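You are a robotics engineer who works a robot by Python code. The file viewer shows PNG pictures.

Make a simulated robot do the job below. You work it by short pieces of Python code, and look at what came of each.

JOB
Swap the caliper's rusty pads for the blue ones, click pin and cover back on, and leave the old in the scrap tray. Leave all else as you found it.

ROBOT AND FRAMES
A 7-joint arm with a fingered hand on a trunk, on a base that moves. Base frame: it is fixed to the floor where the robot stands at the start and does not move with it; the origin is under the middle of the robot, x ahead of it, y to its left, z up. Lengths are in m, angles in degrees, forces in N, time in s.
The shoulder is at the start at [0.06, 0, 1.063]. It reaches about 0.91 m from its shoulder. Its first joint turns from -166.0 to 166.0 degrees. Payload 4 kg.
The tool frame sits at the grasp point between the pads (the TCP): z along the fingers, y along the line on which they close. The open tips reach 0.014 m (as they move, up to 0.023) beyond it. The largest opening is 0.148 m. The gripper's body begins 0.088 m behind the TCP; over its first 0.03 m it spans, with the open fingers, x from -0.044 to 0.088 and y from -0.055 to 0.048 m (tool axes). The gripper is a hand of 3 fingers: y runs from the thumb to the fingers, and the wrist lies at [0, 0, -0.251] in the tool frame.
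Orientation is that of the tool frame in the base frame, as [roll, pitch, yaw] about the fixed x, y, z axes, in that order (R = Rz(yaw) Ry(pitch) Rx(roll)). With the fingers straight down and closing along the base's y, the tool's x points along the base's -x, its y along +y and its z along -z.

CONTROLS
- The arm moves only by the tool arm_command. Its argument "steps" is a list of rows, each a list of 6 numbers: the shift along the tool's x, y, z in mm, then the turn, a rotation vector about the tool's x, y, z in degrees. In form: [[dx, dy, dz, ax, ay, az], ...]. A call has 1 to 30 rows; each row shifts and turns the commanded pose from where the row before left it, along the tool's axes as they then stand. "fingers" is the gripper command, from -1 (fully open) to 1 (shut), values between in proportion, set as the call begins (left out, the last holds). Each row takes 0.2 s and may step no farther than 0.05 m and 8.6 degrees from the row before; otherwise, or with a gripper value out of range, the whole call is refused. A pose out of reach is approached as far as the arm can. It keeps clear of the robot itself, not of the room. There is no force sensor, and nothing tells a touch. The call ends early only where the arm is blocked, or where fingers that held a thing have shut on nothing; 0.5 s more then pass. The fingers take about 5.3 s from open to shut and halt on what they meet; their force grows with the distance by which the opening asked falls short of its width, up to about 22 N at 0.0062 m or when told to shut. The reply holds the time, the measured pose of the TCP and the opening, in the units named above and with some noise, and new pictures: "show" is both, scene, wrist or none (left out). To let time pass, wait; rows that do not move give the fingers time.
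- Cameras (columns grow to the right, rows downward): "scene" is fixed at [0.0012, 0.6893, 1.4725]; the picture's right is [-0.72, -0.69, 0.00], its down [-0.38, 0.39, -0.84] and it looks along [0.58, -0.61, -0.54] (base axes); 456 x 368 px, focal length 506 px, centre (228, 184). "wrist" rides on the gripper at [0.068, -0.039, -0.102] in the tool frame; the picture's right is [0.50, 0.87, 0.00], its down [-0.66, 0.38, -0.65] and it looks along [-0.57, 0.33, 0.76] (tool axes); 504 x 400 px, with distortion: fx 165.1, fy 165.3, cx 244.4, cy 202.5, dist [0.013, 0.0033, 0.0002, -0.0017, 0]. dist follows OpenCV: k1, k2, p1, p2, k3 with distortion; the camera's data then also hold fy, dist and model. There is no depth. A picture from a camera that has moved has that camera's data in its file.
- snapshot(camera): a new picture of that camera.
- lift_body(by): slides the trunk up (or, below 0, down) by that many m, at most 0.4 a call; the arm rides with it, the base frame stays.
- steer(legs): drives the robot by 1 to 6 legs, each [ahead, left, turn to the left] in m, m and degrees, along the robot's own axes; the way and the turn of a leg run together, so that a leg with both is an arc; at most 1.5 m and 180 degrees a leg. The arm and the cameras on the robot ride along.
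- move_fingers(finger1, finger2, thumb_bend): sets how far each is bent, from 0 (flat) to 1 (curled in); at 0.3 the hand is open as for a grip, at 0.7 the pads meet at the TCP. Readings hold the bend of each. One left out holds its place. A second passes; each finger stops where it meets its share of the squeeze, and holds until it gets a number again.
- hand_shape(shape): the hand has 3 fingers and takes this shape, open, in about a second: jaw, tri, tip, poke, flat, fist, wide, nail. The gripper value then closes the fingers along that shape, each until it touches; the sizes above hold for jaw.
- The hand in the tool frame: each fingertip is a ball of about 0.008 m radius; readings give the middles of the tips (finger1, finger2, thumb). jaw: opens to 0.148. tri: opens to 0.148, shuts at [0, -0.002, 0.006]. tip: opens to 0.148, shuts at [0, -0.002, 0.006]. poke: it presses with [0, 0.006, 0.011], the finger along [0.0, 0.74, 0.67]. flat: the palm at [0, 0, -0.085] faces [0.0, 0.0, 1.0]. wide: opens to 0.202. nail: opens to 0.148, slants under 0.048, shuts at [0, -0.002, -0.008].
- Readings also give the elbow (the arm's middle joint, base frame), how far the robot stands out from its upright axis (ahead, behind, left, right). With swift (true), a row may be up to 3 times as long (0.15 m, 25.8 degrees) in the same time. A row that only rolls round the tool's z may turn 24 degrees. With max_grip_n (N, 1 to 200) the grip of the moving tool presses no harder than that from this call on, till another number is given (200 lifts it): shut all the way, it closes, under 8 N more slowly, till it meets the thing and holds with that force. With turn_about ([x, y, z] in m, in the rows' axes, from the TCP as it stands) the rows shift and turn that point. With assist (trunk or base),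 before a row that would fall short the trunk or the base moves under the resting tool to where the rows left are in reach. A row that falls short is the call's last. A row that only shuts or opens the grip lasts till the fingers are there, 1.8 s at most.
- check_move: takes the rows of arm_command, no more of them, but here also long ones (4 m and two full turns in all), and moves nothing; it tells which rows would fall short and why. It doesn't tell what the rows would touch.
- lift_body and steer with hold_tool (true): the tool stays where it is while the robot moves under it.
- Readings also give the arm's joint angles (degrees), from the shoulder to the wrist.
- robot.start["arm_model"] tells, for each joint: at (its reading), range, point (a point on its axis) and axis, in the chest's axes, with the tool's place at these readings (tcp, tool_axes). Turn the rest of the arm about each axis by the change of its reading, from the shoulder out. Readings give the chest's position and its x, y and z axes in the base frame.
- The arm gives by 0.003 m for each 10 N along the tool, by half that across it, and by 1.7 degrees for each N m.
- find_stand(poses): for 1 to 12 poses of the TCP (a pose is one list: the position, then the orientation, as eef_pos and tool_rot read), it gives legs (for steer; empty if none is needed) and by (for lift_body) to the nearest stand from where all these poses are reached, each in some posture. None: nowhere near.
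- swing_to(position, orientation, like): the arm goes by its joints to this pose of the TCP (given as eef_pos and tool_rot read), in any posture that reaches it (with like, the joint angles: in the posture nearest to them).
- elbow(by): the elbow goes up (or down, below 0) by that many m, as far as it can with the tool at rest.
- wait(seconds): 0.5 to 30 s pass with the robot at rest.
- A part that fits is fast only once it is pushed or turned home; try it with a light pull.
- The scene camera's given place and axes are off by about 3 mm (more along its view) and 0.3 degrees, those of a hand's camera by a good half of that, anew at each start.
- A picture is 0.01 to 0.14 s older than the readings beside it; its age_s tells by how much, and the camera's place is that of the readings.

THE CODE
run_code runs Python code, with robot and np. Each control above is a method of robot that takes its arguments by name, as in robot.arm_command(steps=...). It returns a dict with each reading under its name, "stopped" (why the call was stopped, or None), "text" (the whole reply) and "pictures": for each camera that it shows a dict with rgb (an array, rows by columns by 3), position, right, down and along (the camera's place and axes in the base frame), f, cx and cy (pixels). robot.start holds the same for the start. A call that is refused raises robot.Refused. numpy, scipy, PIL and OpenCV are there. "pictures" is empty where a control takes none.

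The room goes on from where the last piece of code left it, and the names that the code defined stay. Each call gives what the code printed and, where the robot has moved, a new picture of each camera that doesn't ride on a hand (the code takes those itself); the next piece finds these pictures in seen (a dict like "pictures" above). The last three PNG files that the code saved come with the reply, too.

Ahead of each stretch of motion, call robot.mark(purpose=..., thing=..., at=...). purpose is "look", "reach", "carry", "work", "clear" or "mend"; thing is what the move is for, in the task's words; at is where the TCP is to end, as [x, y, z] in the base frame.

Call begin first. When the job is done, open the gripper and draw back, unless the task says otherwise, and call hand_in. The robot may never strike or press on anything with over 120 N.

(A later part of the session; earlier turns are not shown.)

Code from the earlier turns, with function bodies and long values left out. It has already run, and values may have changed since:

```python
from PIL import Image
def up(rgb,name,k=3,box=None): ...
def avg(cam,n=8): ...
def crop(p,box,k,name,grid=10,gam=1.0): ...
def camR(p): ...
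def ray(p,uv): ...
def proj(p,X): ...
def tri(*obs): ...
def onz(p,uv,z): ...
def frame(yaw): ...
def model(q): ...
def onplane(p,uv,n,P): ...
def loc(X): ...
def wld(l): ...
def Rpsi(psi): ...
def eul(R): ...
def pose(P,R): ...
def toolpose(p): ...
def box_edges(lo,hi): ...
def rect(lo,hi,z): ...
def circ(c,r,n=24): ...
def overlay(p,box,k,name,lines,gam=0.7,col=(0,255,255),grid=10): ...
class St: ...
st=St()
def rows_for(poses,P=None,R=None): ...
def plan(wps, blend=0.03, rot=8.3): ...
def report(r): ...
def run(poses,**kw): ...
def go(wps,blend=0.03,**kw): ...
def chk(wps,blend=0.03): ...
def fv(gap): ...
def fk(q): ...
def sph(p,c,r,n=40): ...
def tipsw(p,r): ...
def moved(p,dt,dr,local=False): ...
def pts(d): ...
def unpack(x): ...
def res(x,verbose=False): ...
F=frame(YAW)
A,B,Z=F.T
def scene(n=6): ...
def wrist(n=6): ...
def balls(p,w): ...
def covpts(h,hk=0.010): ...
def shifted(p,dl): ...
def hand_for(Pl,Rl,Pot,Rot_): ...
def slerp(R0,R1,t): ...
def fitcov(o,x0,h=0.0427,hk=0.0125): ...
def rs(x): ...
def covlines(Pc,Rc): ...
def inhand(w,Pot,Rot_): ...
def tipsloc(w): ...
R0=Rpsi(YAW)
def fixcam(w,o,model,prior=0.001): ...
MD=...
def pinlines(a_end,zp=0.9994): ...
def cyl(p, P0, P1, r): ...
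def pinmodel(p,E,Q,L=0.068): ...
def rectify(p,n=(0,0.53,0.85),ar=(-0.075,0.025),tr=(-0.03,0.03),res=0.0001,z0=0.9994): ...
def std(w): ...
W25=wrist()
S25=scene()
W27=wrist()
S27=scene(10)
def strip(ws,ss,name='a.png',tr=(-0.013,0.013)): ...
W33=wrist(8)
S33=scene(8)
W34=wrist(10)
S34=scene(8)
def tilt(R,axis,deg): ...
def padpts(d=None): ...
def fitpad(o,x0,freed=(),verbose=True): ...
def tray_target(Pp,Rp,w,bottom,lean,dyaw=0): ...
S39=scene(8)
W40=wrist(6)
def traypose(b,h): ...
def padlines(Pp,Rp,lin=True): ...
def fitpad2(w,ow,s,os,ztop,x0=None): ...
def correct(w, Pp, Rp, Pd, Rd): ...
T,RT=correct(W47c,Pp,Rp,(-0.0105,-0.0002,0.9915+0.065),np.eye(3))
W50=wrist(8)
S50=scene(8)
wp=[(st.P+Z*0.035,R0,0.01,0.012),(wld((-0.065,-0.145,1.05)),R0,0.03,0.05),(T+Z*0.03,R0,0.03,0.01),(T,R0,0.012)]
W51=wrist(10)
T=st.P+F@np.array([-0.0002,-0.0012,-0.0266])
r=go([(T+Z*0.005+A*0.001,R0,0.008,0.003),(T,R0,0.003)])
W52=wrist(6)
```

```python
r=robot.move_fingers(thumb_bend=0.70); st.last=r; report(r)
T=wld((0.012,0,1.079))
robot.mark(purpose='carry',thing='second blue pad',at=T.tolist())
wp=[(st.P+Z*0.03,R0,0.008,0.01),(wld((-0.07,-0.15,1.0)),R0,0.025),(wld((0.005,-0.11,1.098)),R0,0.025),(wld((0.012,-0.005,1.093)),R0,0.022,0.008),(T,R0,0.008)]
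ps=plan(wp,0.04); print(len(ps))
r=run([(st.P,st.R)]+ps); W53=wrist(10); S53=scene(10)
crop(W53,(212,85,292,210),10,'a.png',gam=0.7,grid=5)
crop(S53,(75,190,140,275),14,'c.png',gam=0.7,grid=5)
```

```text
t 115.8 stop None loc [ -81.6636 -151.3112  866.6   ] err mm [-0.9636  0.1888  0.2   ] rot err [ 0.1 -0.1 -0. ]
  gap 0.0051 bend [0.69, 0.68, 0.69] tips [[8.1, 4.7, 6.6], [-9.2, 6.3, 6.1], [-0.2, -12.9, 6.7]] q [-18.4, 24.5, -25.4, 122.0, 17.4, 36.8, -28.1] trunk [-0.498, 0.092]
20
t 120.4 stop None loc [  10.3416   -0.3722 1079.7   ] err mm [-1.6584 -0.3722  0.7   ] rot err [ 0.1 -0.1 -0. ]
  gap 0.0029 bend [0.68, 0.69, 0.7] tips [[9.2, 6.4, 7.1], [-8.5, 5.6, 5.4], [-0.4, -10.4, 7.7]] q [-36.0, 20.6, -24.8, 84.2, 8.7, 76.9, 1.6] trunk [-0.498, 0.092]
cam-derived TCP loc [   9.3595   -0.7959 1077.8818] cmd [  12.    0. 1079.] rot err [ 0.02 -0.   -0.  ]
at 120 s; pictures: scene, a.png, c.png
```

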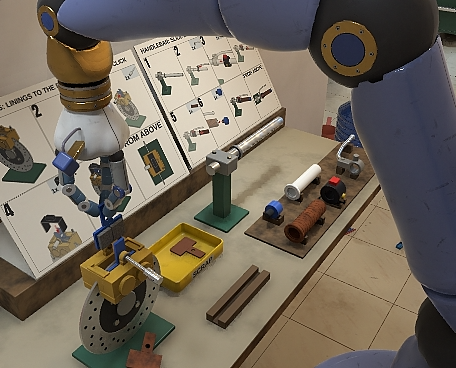

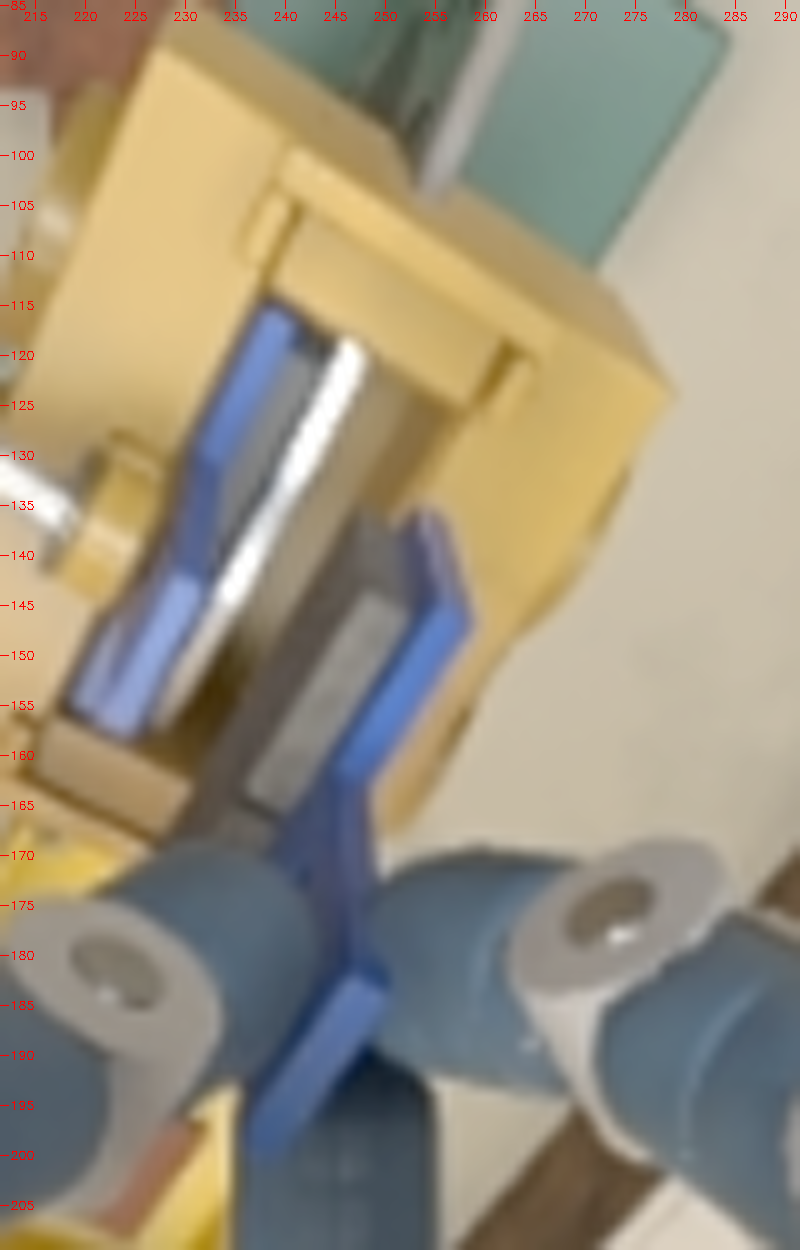

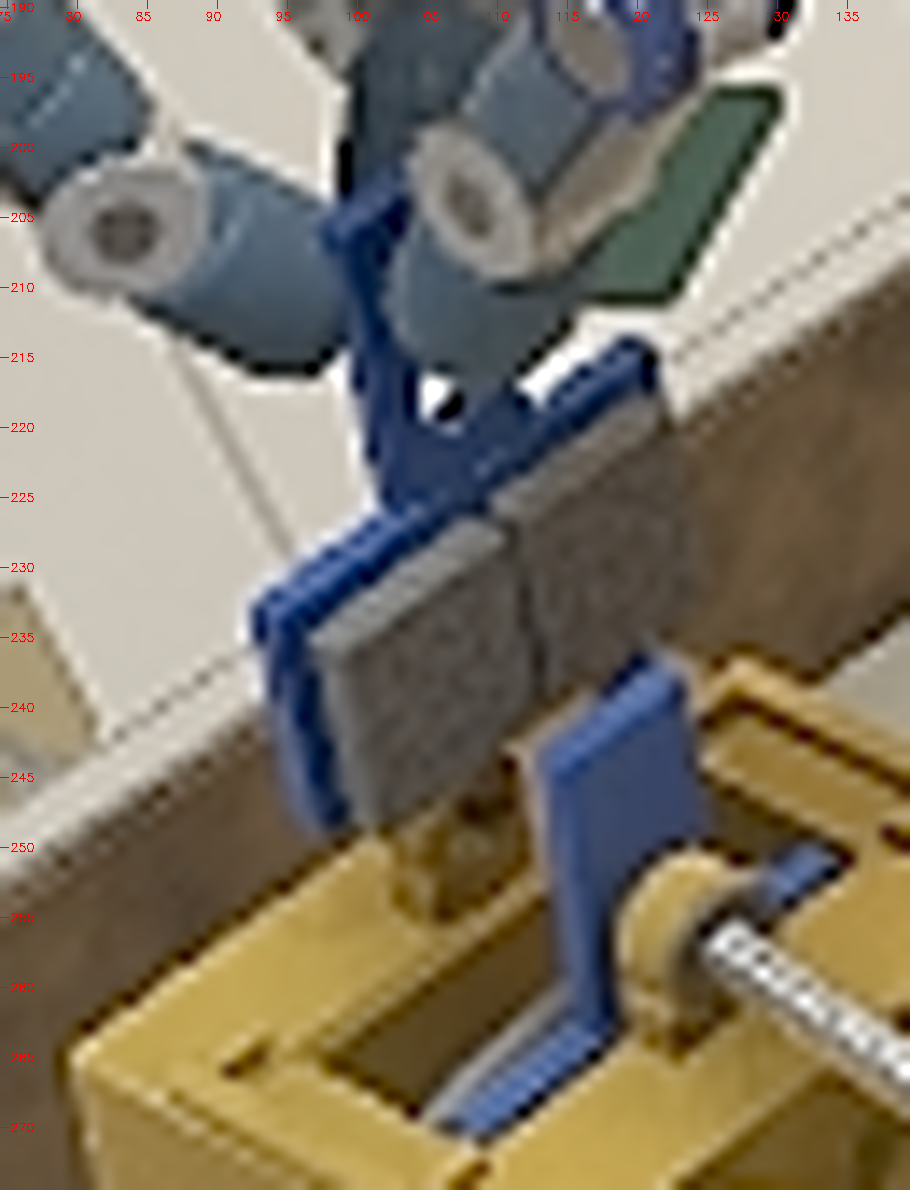

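```python
W53c=fixcam(W53,dict(bFL=(227.7,88.7),bBL=(279.3,123.7),wFL=(238.3,113.5),wBL=(258,125.7)),MD,0.001)
Pp,Rp=fitpad2(W53c,dict(tL=(246.7,181),tLi=(251,183.8),tR=(235.7,198),tRi=(240,200.5),TL=(255.2,143.8),TLi=(259,146.3),rL=(244.5,160.5),BL=(252.7,134.2),BLi=(255.8,136)),S53,dict(tL=(99.3,207.3),tLi=(97.3,206),TL=(94.7,234.2),TLi=(92.5,232.8),TR=(121.5,214.7),TRi=(119.3,213.3),BL=(98.2,249.5),BLi=(96,248.3)),-0.0034)
Ppt=W53c['R'].T@(wld(Pp)-W53c['P']); Rpt=W53c['R'].T@F@Rp
overlay(W53c,(215,105,280,205),12,'a.png',padlines(Pp,Rp)+[wld(m) for m in rect((-0.012,-0.0275),(0.0129,0.027),0.9893)],gam=0.7,grid=5)
```

```text
shift [1.03 0.93 0.4 ] TCP [  10.4    0.1 1078.3] res [-0.1 -0.2 -0.1 -0.2 -0.1  0.3  0.5  0.1]
top [   6.9    1.  1079.9] rot [-3.2 -0.1  0.4] bottom [   7.1   -2.6 1015. ] in tool [ 0.9 -3.5 -1.6] sc off [-0.1 -0.9]
  res [-0.1  0.2  0.3 -0.3 -0.6  0.5 -0.4 -0.1 -0.1  0.3  0.1  0.1  0.6  0.1  0.1 -0.3  0.4 -0.1 -0.2 -0.3 -0.3 -0.  -0.2  0.1 -0.1  0.5  0.1 -1.   0.3
 -0.5  0.1  0.7  0.3  0.9 -0.1 -0.5  0.6]
at 120 s; pictures: a.png
```

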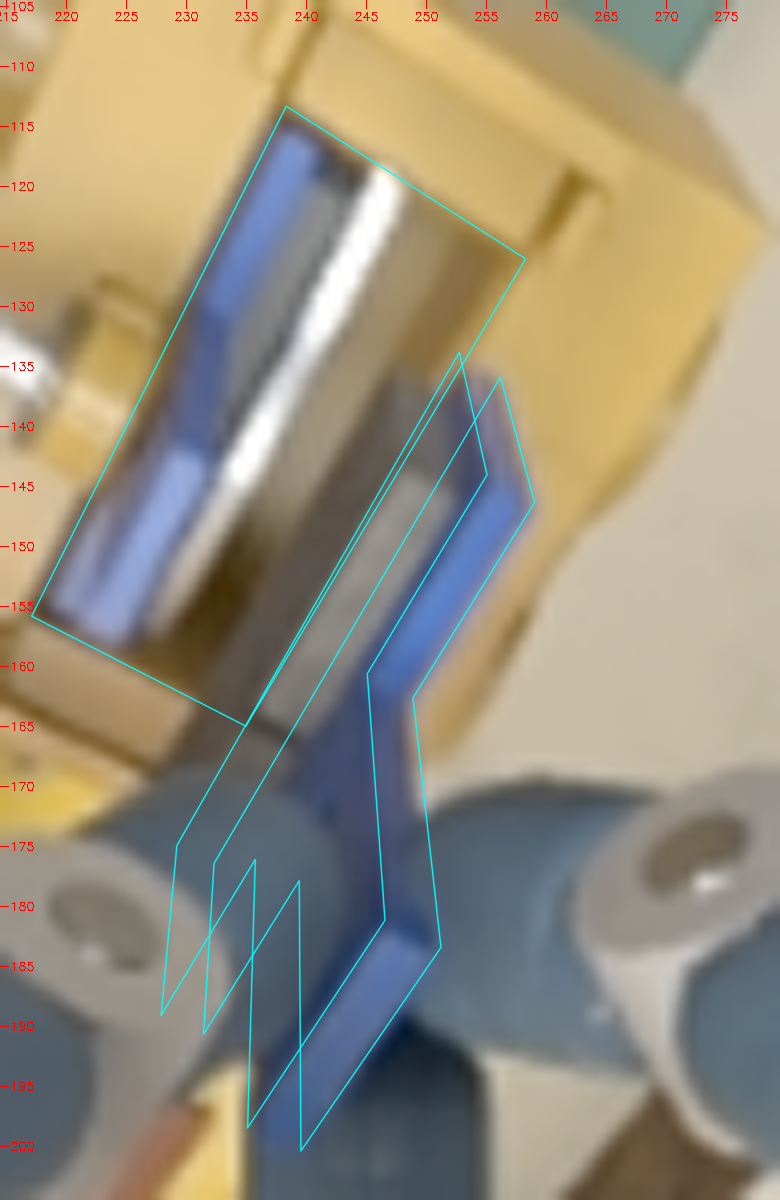

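```python
T,RT=correct(W53c,Pp,Rp,(0.0074,-0.0002,0.9915+0.065),np.eye(3))
robot.mark(purpose='carry',thing='second blue pad',at=T.tolist())
r=go([(T+Z*0.015,RT,0.006,0.003),(T,RT,0.006)])
W54=wrist(10); S54=scene(10)
crop(W54,(212,85,292,210),10,'a.png',gam=0.7,grid=5)
crop(S54,(75,200,140,285),14,'c.png',gam=0.7,grid=5)
```

```text
t 121.7 stop None loc [  10.7288   -3.1614 1055.5   ] err mm [-1.7429 -2.     -0.0746] rot err [ 0.02 -0.03 -0.02]
  gap 0.0029 bend [0.68, 0.69, 0.7] tips [[9.2, 6.4, 7.1], [-8.5, 5.6, 5.4], [-0.4, -10.4, 7.7]] q [-33.7, 21.1, -24.1, 87.7, 12.2, 73.2, -1.0] trunk [-0.498, 0.092]
cam-derived TCP loc [  10.6277   -1.8025 1055.7461] cmd [  12.4717   -1.1614 1055.5746] rot err [ 0.1  -0.09 -0.06]
at 122 s; pictures: scene, a.png, c.png
```

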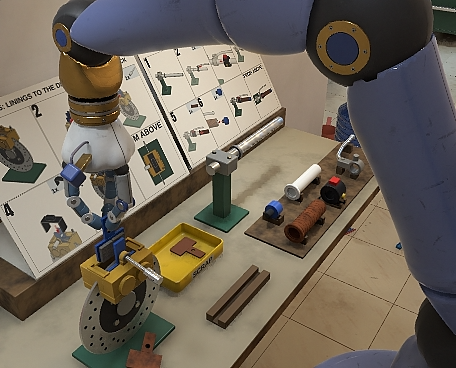

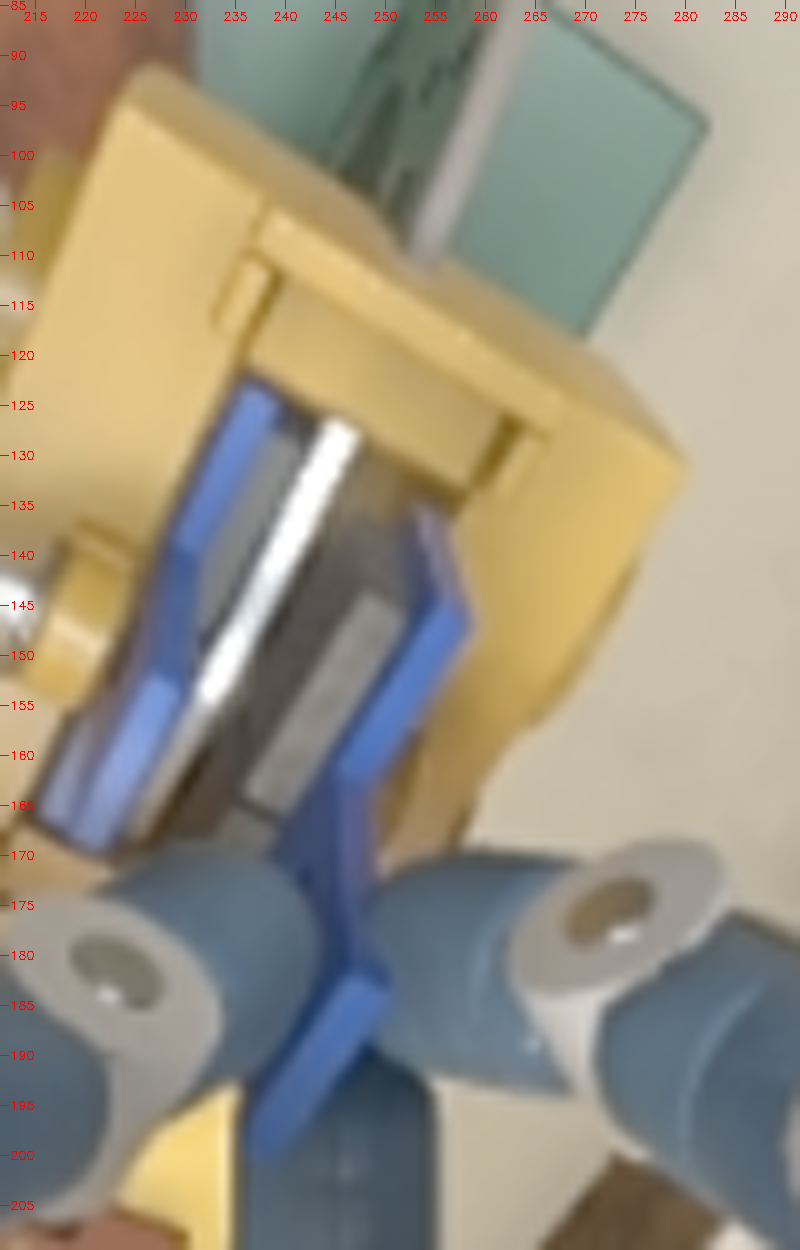

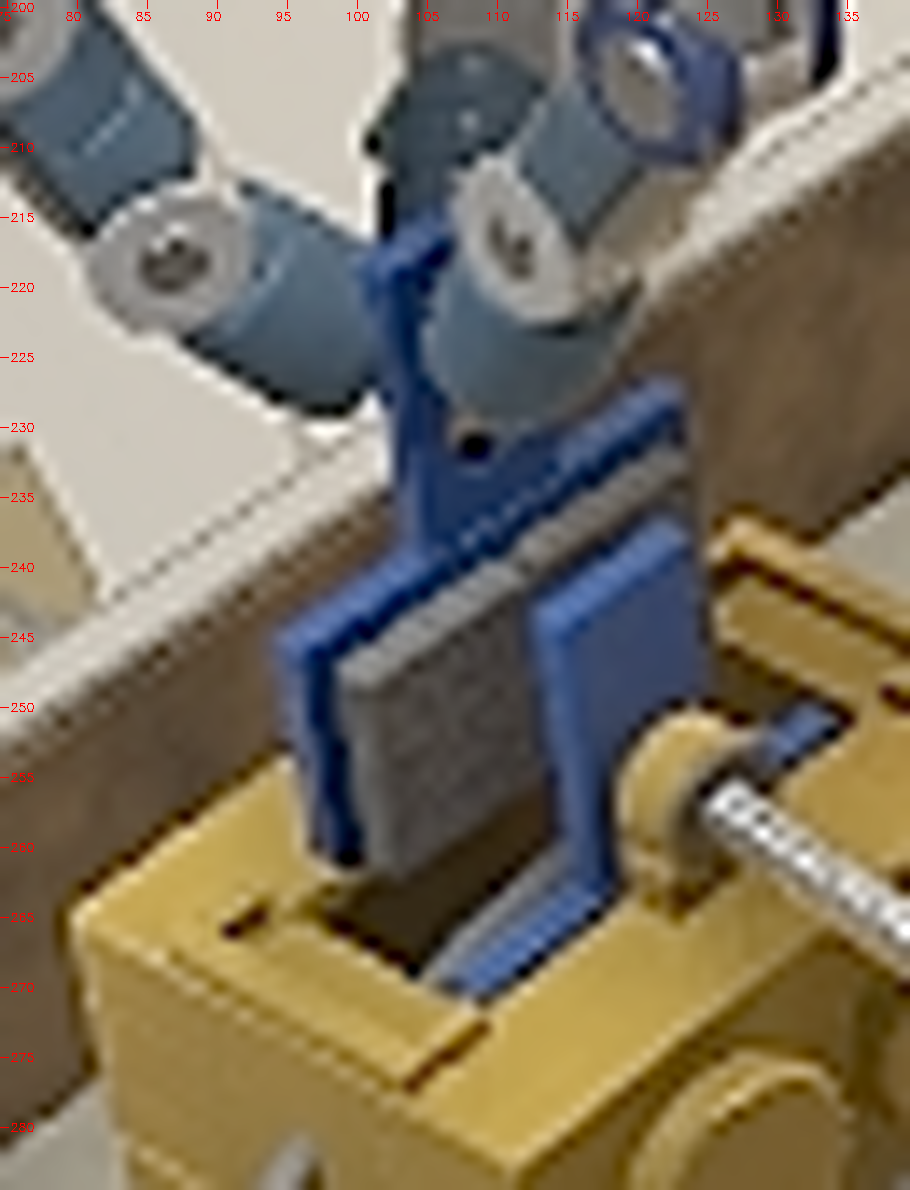

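```python
W54c=fixcam(W54,dict(bFL=(223.7,93.8),bBL=(280.5,130.8),wFL=(236,121),wBL=(258.3,134.5)),MD,0.001)
Pp,Rp=inhand(W54c,Ppt,Rpt)
for k in ('BLi','BRi','tLi'): print(k,((Pp+Rp@np.array(padpts()[k]))*1000).round(1))
print([(loc(onz(S54,u,0.992))*1000).round(1) for u in [(97.3,260.7),(99.7,262)]])
overlay(W54c,(215,115,280,205),12,'a.png',padlines(Pp,Rp)+[wld(m) for m in rect((-0.012,-0.0275),(0.0129,0.027),0.9893)],gam=0.7,grid=5)
overlay(S54,(85,210,140,280),14,'c.png',padlines(Pp,Rp)+[wld(m) for m in rect((-0.012,-0.0275),(0.0129,0.027),0.9893)],gam=0.7,grid=5)
```

```text
shift [ 0.36  0.07 -0.4 ] TCP [  11.    -1.7 1055.3] res [ 0.1  0.2  0.2  0.2 -0.1  0.2 -0.1 -0.7]
BLi [ 11.6  25.2 992. ]
BRi [ 11.6 -26.8 992. ]
tLi [  11.5    8.1 1057. ]
[array([ 14. ,  22.8, 992. ]), array([  9.2,  22.8, 992. ])]
at 122 s; pictures: a.png, c.png
```

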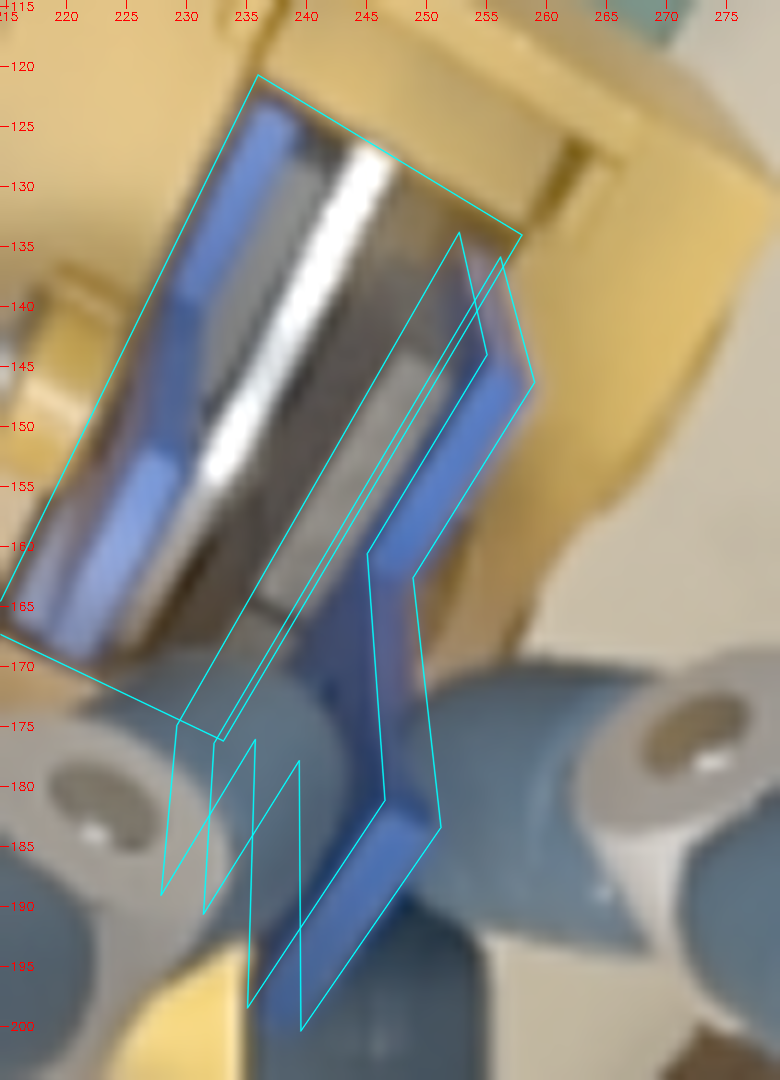

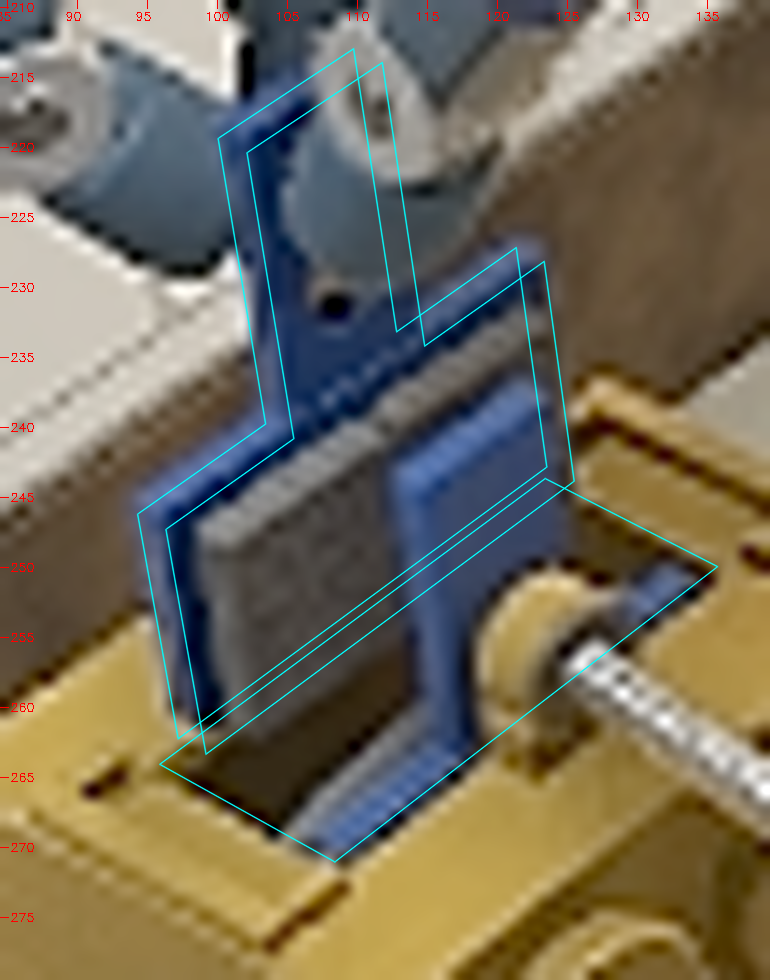

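```python
P=st.P+B*0.0003; T=P-Z*0.0165+A*0.001
robot.mark(purpose='carry',thing='second blue pad',at=T.tolist())
r=run([(P-Z*0.003,RT),(P-Z*0.0055+A*0.0001,RT),(P-Z*0.0075+A*0.001,RT),(P-Z*0.0105+A*0.001,RT),(P-Z*0.0135+A*0.001,RT),(T,RT)])
W55=wrist(8); S55=scene(8)
Image.fromarray(np.hstack([crop(w,(212,110,280,210),8,'a.png',gam=0.7) for w in (W54,W55)])).save('a.png')
crop(S55,(75,205,160,290),11,'c.png',gam=0.7,grid=5)
```

```text
t 123.3 stop None loc [  12.0133   -0.0182 1039.6   ] err mm [-1.4585  0.8433  0.5254] rot err [ 0.02 -0.03 -0.02]
  gap 0.0029 bend [0.68, 0.69, 0.7] tips [[9.2, 6.4, 7.1], [-8.5, 5.6, 5.4], [-0.4, -10.4, 7.7]] q [-33.6, 21.8, -23.7, 89.6, 12.5, 70.6, -1.3] trunk [-0.498, 0.092]
cam-derived TCP loc [  10.5344   -1.2005 1040.6718] cmd [  13.4717   -0.8614 1039.0746] rot err [ 0.05 -0.03 -0.06]
at 123 s; pictures: scene, a.png, c.png
```

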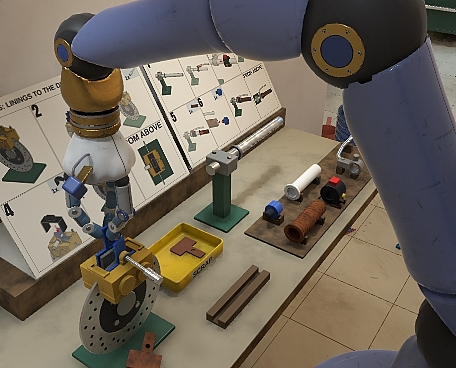

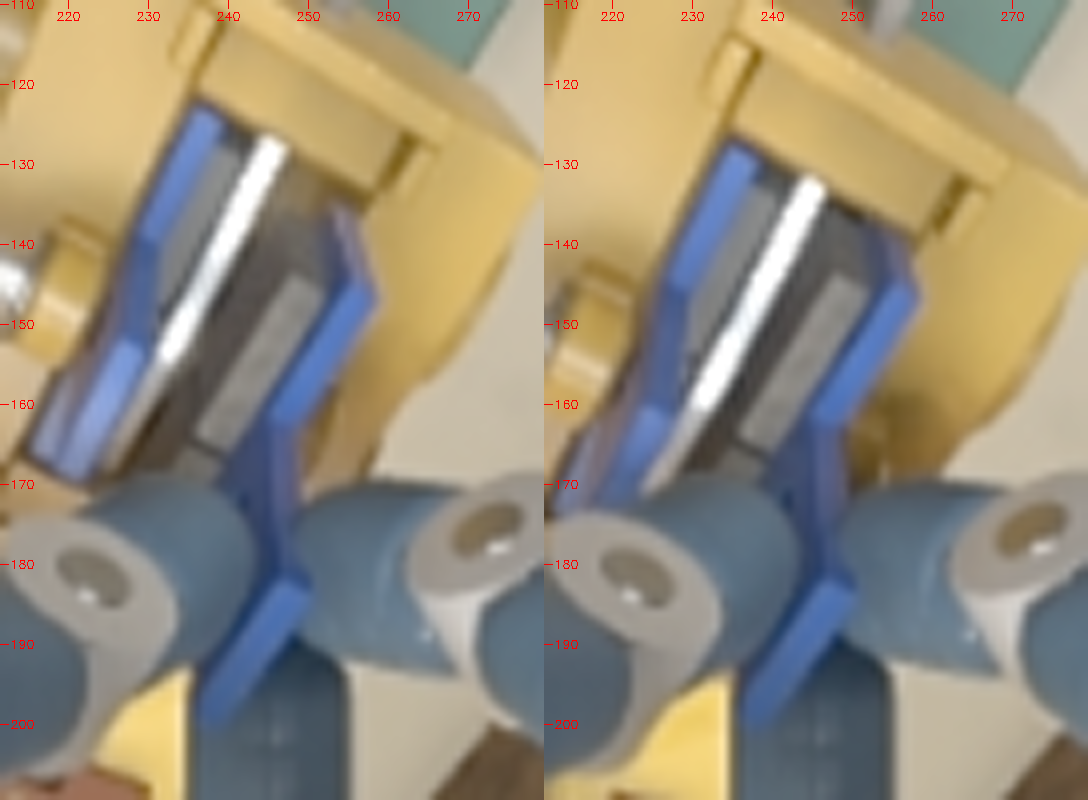

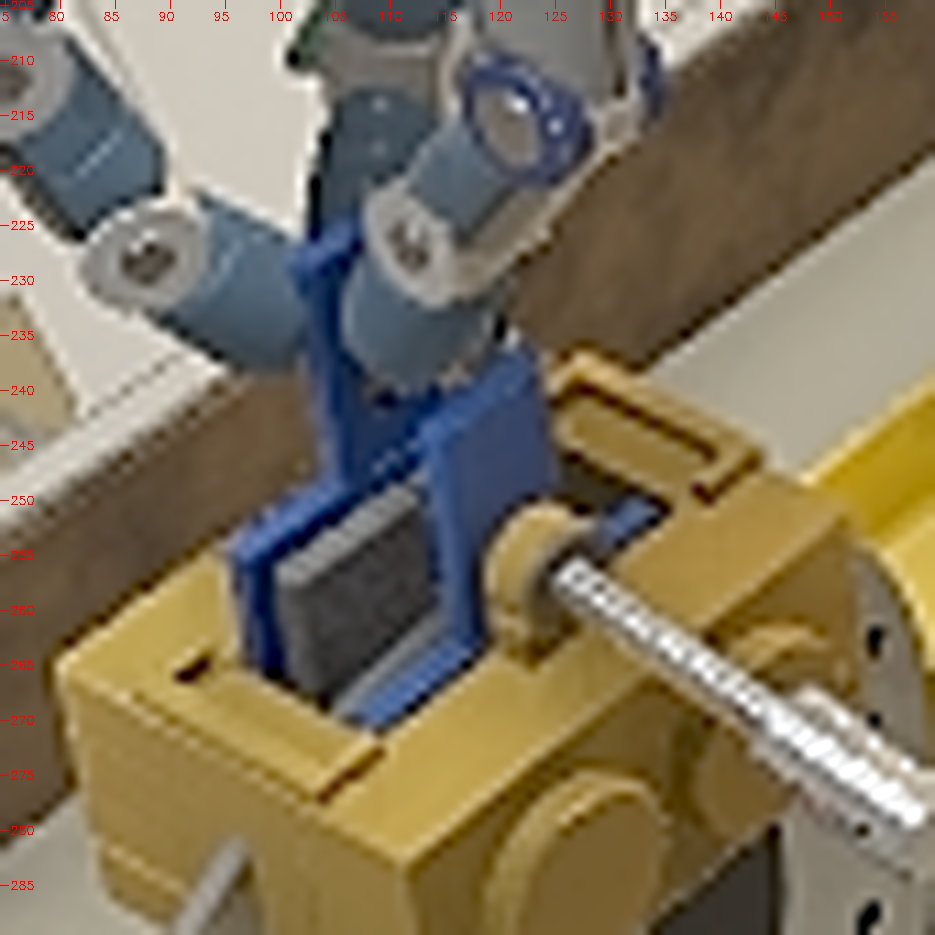

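```python
r=run([(st.P-Z*0.002,RT)])
robot.mark(purpose='clear',thing='second blue pad',at=st.P.tolist())
r=robot.move_fingers(finger1=0.66,finger2=0.66,thumb_bend=0.675); st.last=r; report(r)
W56=wrist(8); S56=scene(8)
crop(W56,(205,105,285,205),10,'a.png',gam=0.7)
Image.fromarray(np.hstack([crop(w,(85,215,160,290),8,'c.png',gam=0.7) for w in (S39,S56)])).save('c.png')
```

```text
t 123.9 stop None loc [  10.7014   -1.3368 1036.5   ] err mm [-2.7704 -0.4754 -0.5746] rot err [ 0.02 -0.13 -0.02]
  gap 0.0029 bend [0.68, 0.69, 0.7] tips [[9.2, 6.4, 7.1], [-8.5, 5.6, 5.4], [-0.4, -10.4, 7.7]] q [-33.6, 21.8, -23.7, 90.1, 12.6, 70.1, -1.4] trunk [-0.498, 0.092]
t 125.0 stop None loc [  10.6025   -1.3219 1036.8   ] err mm [-2.8693 -0.4604 -0.2746] rot err [ 0.02 -0.13 -0.02]
  gap 0.0104 bend [0.66, 0.66, 0.67] tips [[12.9, 8.5, 6.0], [-13.0, 8.2, 5.3], [0.2, -14.0, 7.0]] q [-33.6, 21.8, -23.7, 90.0, 12.6, 70.1, -1.4] trunk [-0.498, 0.092]
cam-derived TCP loc [   9.1259   -1.7859 1037.3666] cmd [  13.4717   -0.8614 1037.0746] rot err [ 0.13 -0.01 -0.09]
at 125 s; pictures: scene, a.png, c.png
```

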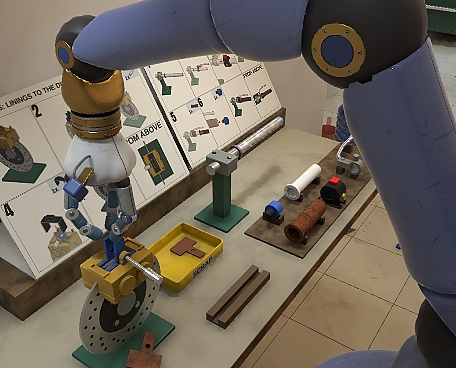

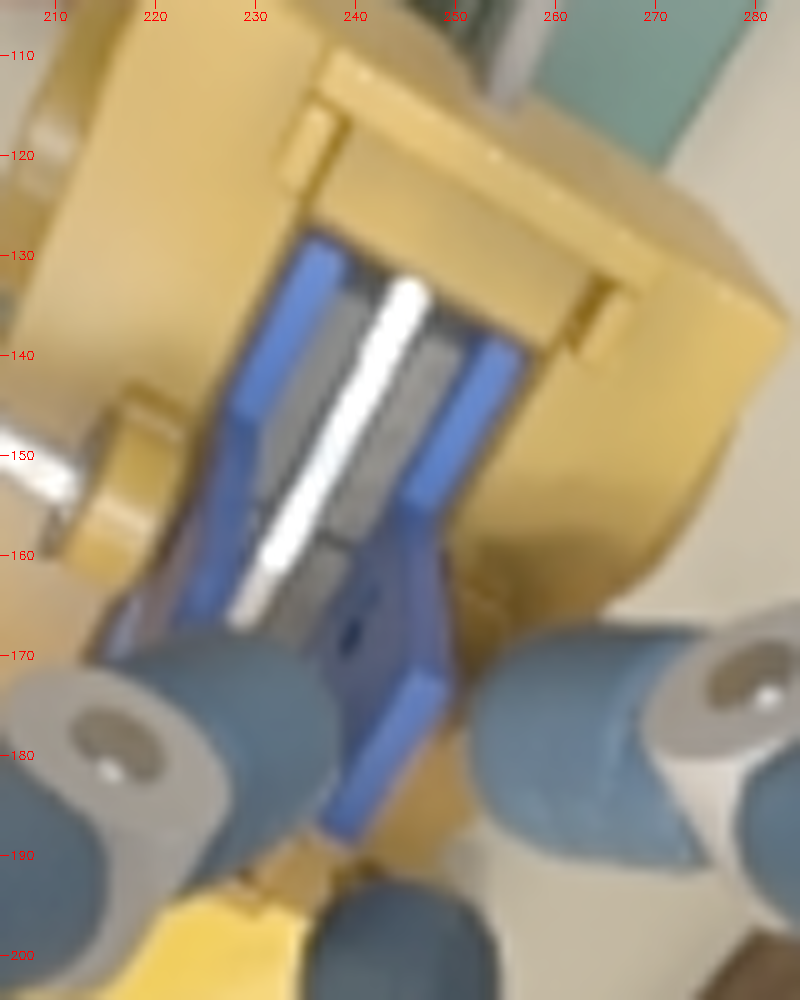

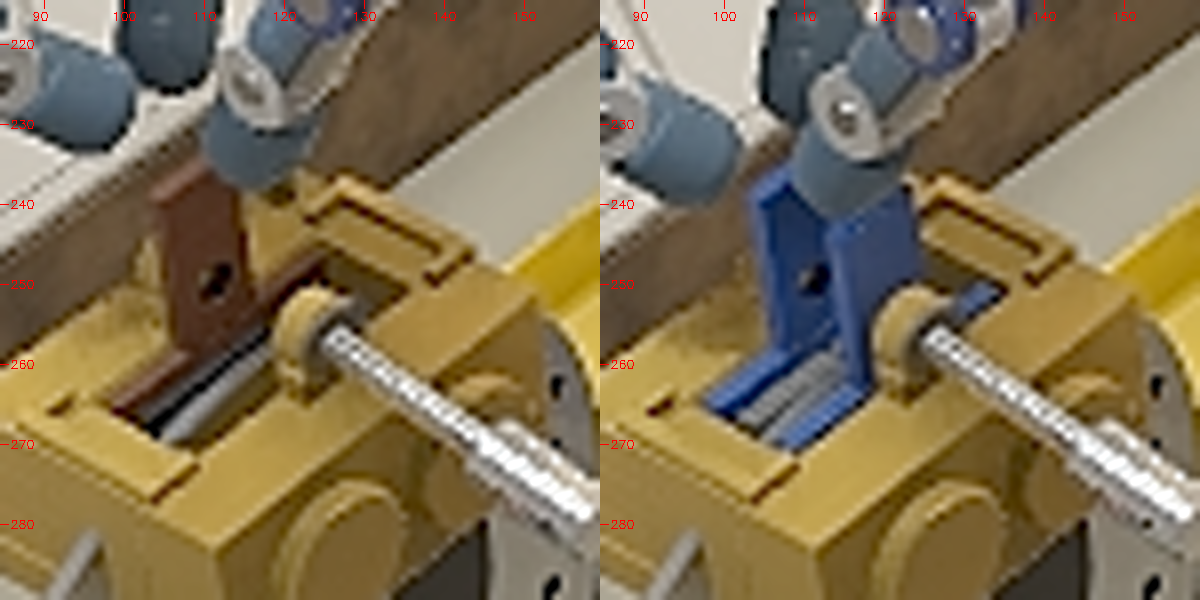

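```python
T=wld((-0.0775,0,0.9965))
robot.mark(purpose='reach',thing='pin',at=T.tolist())
r=go([(st.P+Z*0.016,R0,0.006,0.006),(wld((-0.0775,0,1.05)),R0,0.02,0.025),(T+Z*0.015,R0,0.012,0.004),(T,R0,0.006)],fingers=fv(0.034),max_grip_n=14)
W57=wrist(8); S57=scene(8)
strip([W33,W57],[S33,S57],tr=(-0.01,0.016))
Image.fromarray(np.vstack([crop(w,(205,160,320,235),8,'b.png',gam=0.7) for w in (W33,W57)])).save('b.png')
```

```text
t 127.8 stop None loc [-79.743    1.8233 996.5   ] err mm [-2.243   1.8233  0.    ] rot err [-0.  -0.  -0.2]
  gap 0.0319 bend [0.61, 0.61, 0.62] tips [[21.4, 12.1, 6.0], [-22.4, 13.0, 5.9], [0.2, -24.9, 5.9]] q [-40.2, 9.6, -22.6, 113.6, 4.4, 57.5, 6.6] trunk [-0.498, 0.092]
cam-derived TCP loc [-78.4409   1.291  996.4254] cmd [-77.5  -0.  996.5] rot err [ 0.16 -0.17 -0.08]
at 128 s; pictures: scene, a.png, b.png
```

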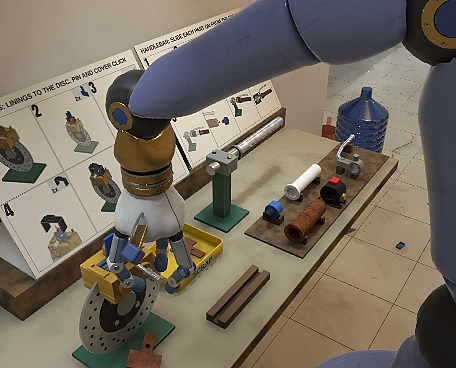

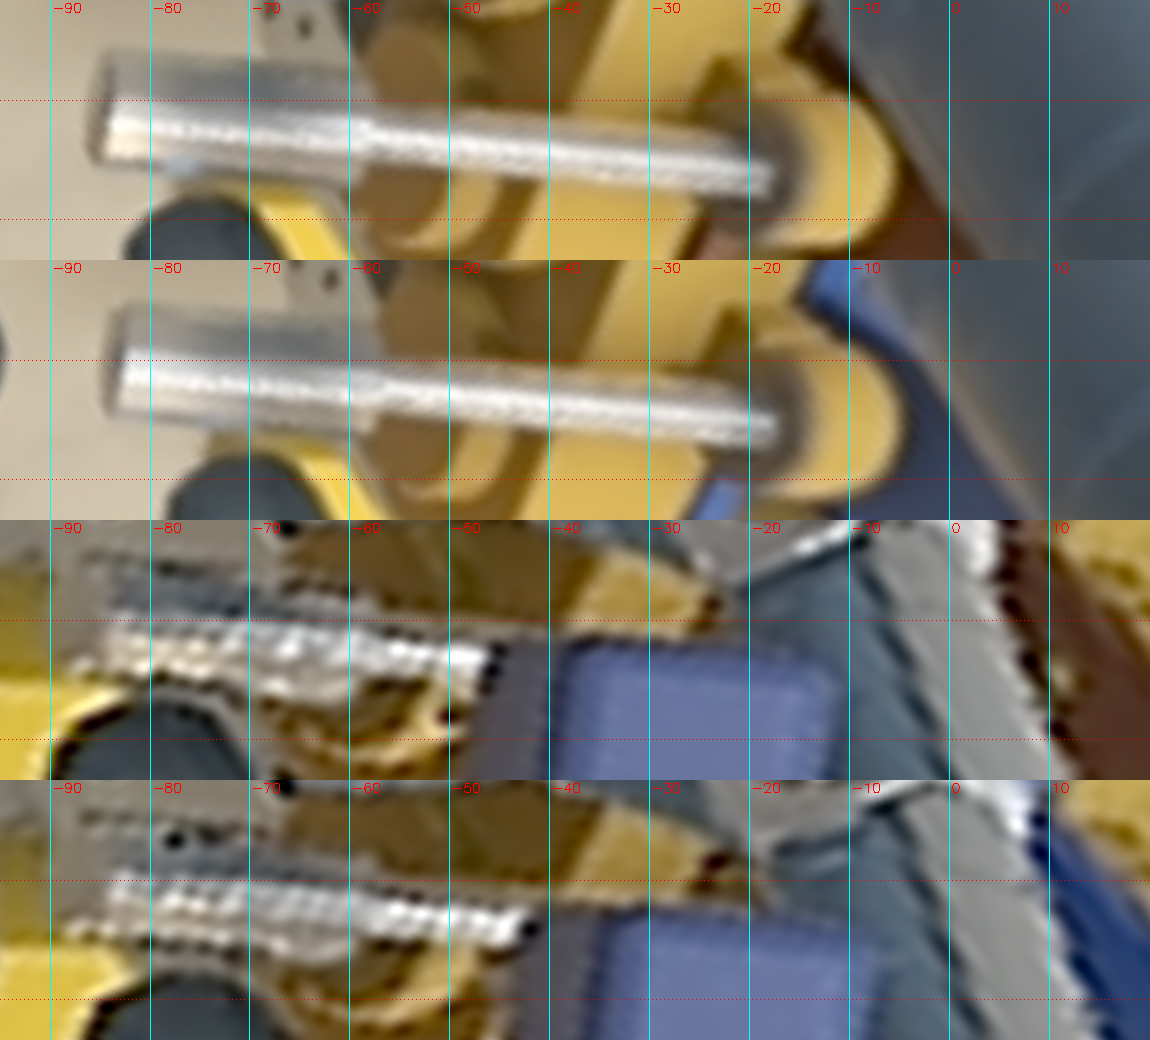

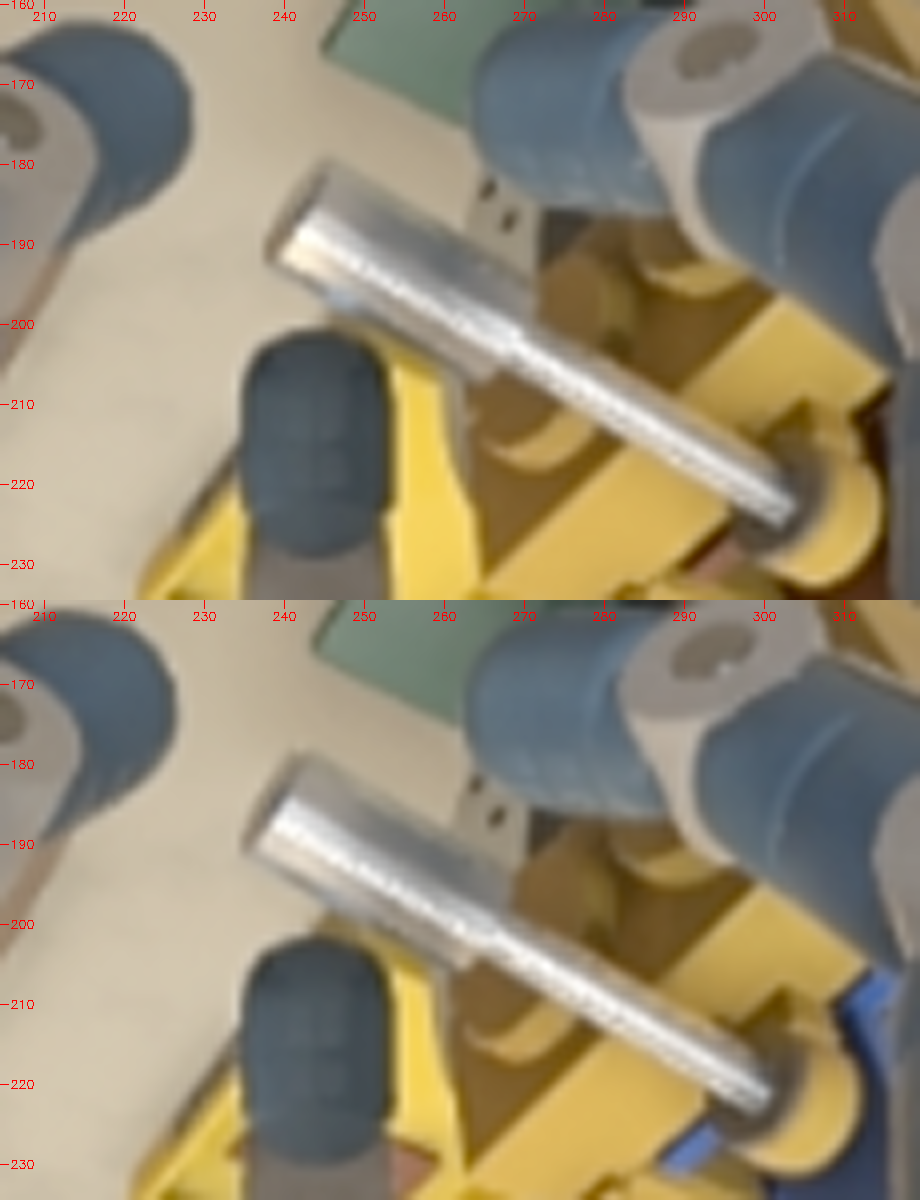

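```python
r=run([(st.P+Z*0.0008,R0)])
r=robot.move_fingers(finger1=0.685,finger2=0.685,thumb_bend=0.668); st.last=r; report(r)
W58=wrist(6)
T=st.P+Z*0.0075+A*0.0005
robot.mark(purpose='work',thing='pin',at=T.tolist())
r=go([(T,R0,0.003)])
W59=wrist(8); S59=scene(8)
strip([W58,W59],[S27,S59],tr=(-0.012,0.014))
Image.fromarray(np.vstack([crop(w,(205,160,320,235),8,'b.png',gam=0.7) for w in (W27,W59)])).save('b.png')
```

```text
t 128.1 stop None loc [-79.8568   1.7394 996.5   ] err mm [-2.3568  1.7394 -0.8   ] rot err [-0.  -0.  -0.2]
  gap 0.0319 bend [0.61, 0.61, 0.62] tips [[21.4, 12.1, 6.0], [-22.4, 13.0, 5.9], [0.2, -24.9, 5.9]] q [-40.2, 9.6, -22.6, 113.6, 4.3, 57.5, 6.6] trunk [-0.498, 0.092]
t 129.5 stop None loc [-80.4559   1.1221 995.3   ] err mm [-2.9559  1.1221 -2.    ] rot err [-0.  -0.  -0.2]
  gap 0.0087 bend [0.67, 0.67, 0.66] tips [[11.8, 4.1, 7.0], [-11.9, 4.7, 7.1], [0.2, -16.1, 6.7]] q [-40.2, 9.5, -22.7, 113.7, 4.3, 57.4, 6.6] trunk [-0.498, 0.092]
cam-derived TCP loc [-80.9961   0.4325 997.5167] cmd [-77.5  -0.  997.3] rot err [ 0.05 -0.1  -0.09]
t 130.7 stop None loc [ -78.3795    0.808  1005.1   ] err mm [-1.3795  0.808   0.3   ] rot err [-0.  -0.  -0.2]
  gap 0.0114 bend [0.66, 0.66, 0.66] tips [[12.3, 7.6, 6.9], [-12.6, 8.6, 7.3], [0.2, -15.0, 6.0]] q [-40.1, 9.1, -22.6, 112.6, 4.0, 59.0, 6.8] trunk [-0.498, 0.092]
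cam-derived TCP loc [ -78.3834    0.5681 1005.58  ] cmd [ -77.     0.  1004.8] rot err [ 0.   -0.12  0.02]
at 131 s; pictures: scene, a.png, b.png
```

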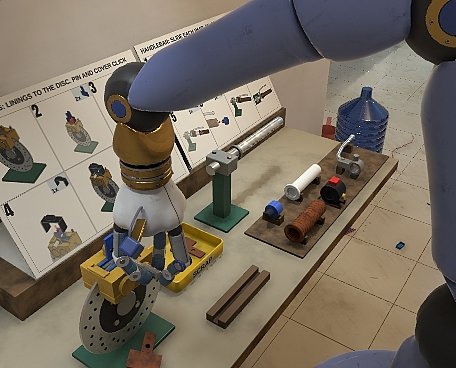

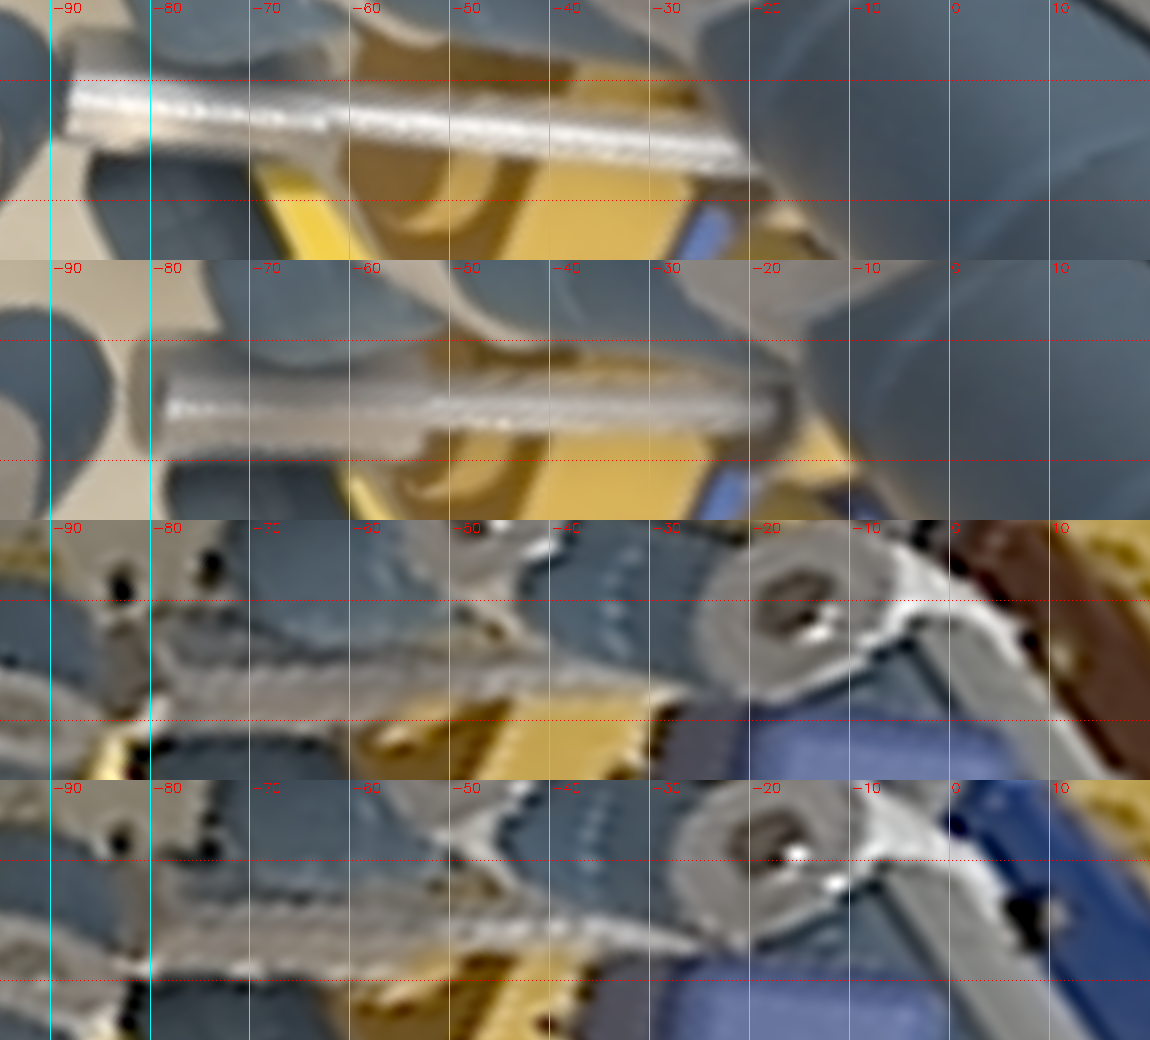

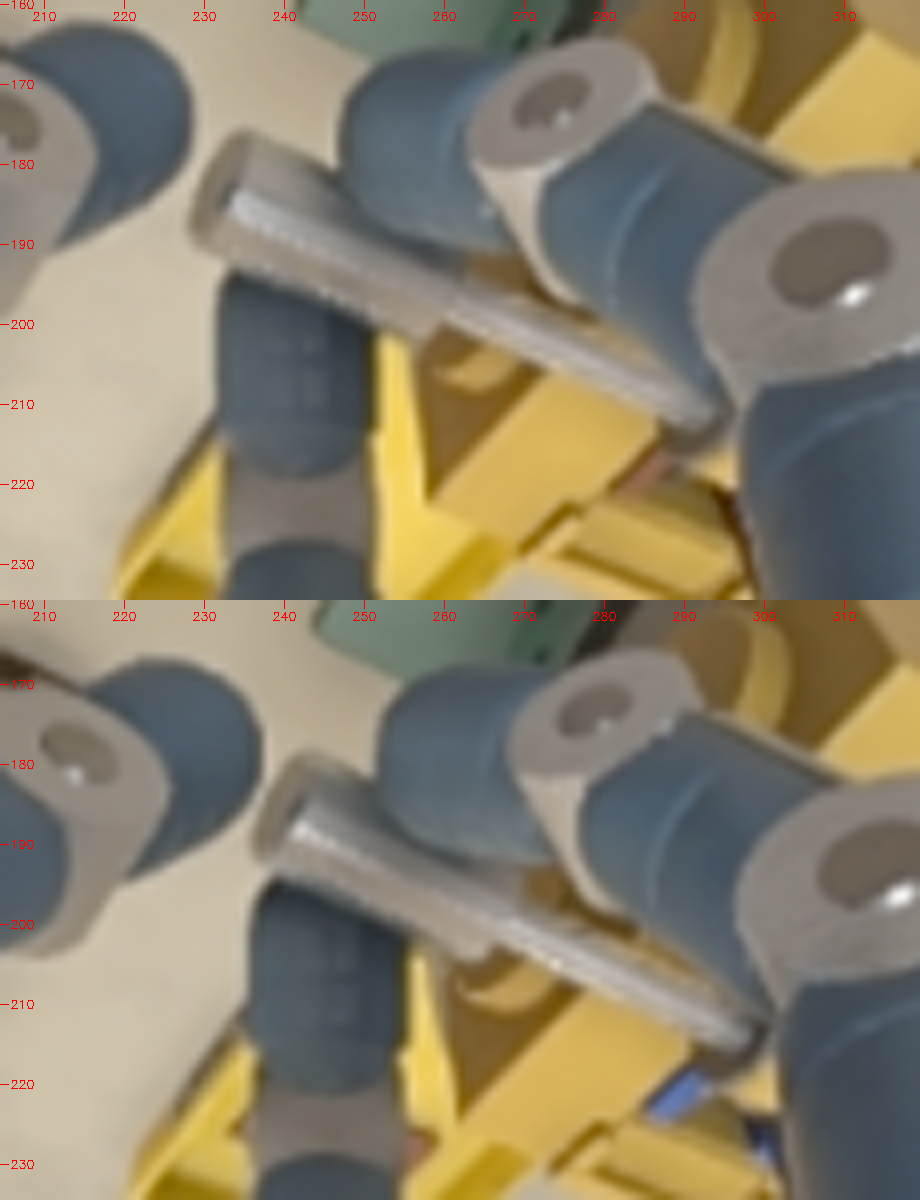

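```python
T=st.P+A*0.018-B*0.0004+Z*0.0002
robot.mark(purpose='work',thing='pin',at=T.tolist())
r=go([(T,R0,0.004)])
W60=wrist(8); S60=scene(8)
strip([W25,W60],[S25,S60],tr=(-0.012,0.014))
Image.fromarray(np.vstack([crop(w,(205,160,320,235),8,'b.png',gam=0.7) for w in (W25,W60)])).save('b.png')
```

```text
t 132.2 stop None loc [ -62.0717    0.9713 1003.2   ] err mm [-3.0717  1.3713 -1.8   ] rot err [0.1 0.  0. ]
  gap 0.0094 bend [0.67, 0.67, 0.66] tips [[11.9, 6.0, 6.2], [-12.2, 6.5, 5.9], [0.2, -15.0, 6.0]] q [-39.0, 12.0, -22.6, 109.2, 5.3, 59.9, 5.2] trunk [-0.498, 0.092]
cam-derived TCP loc [ -62.6545   -0.2338 1004.0521] cmd [ -59.    -0.4 1005. ] rot err [ 0.06  0.12 -0.07]
at 132 s; pictures: scene, a.png, b.png
```

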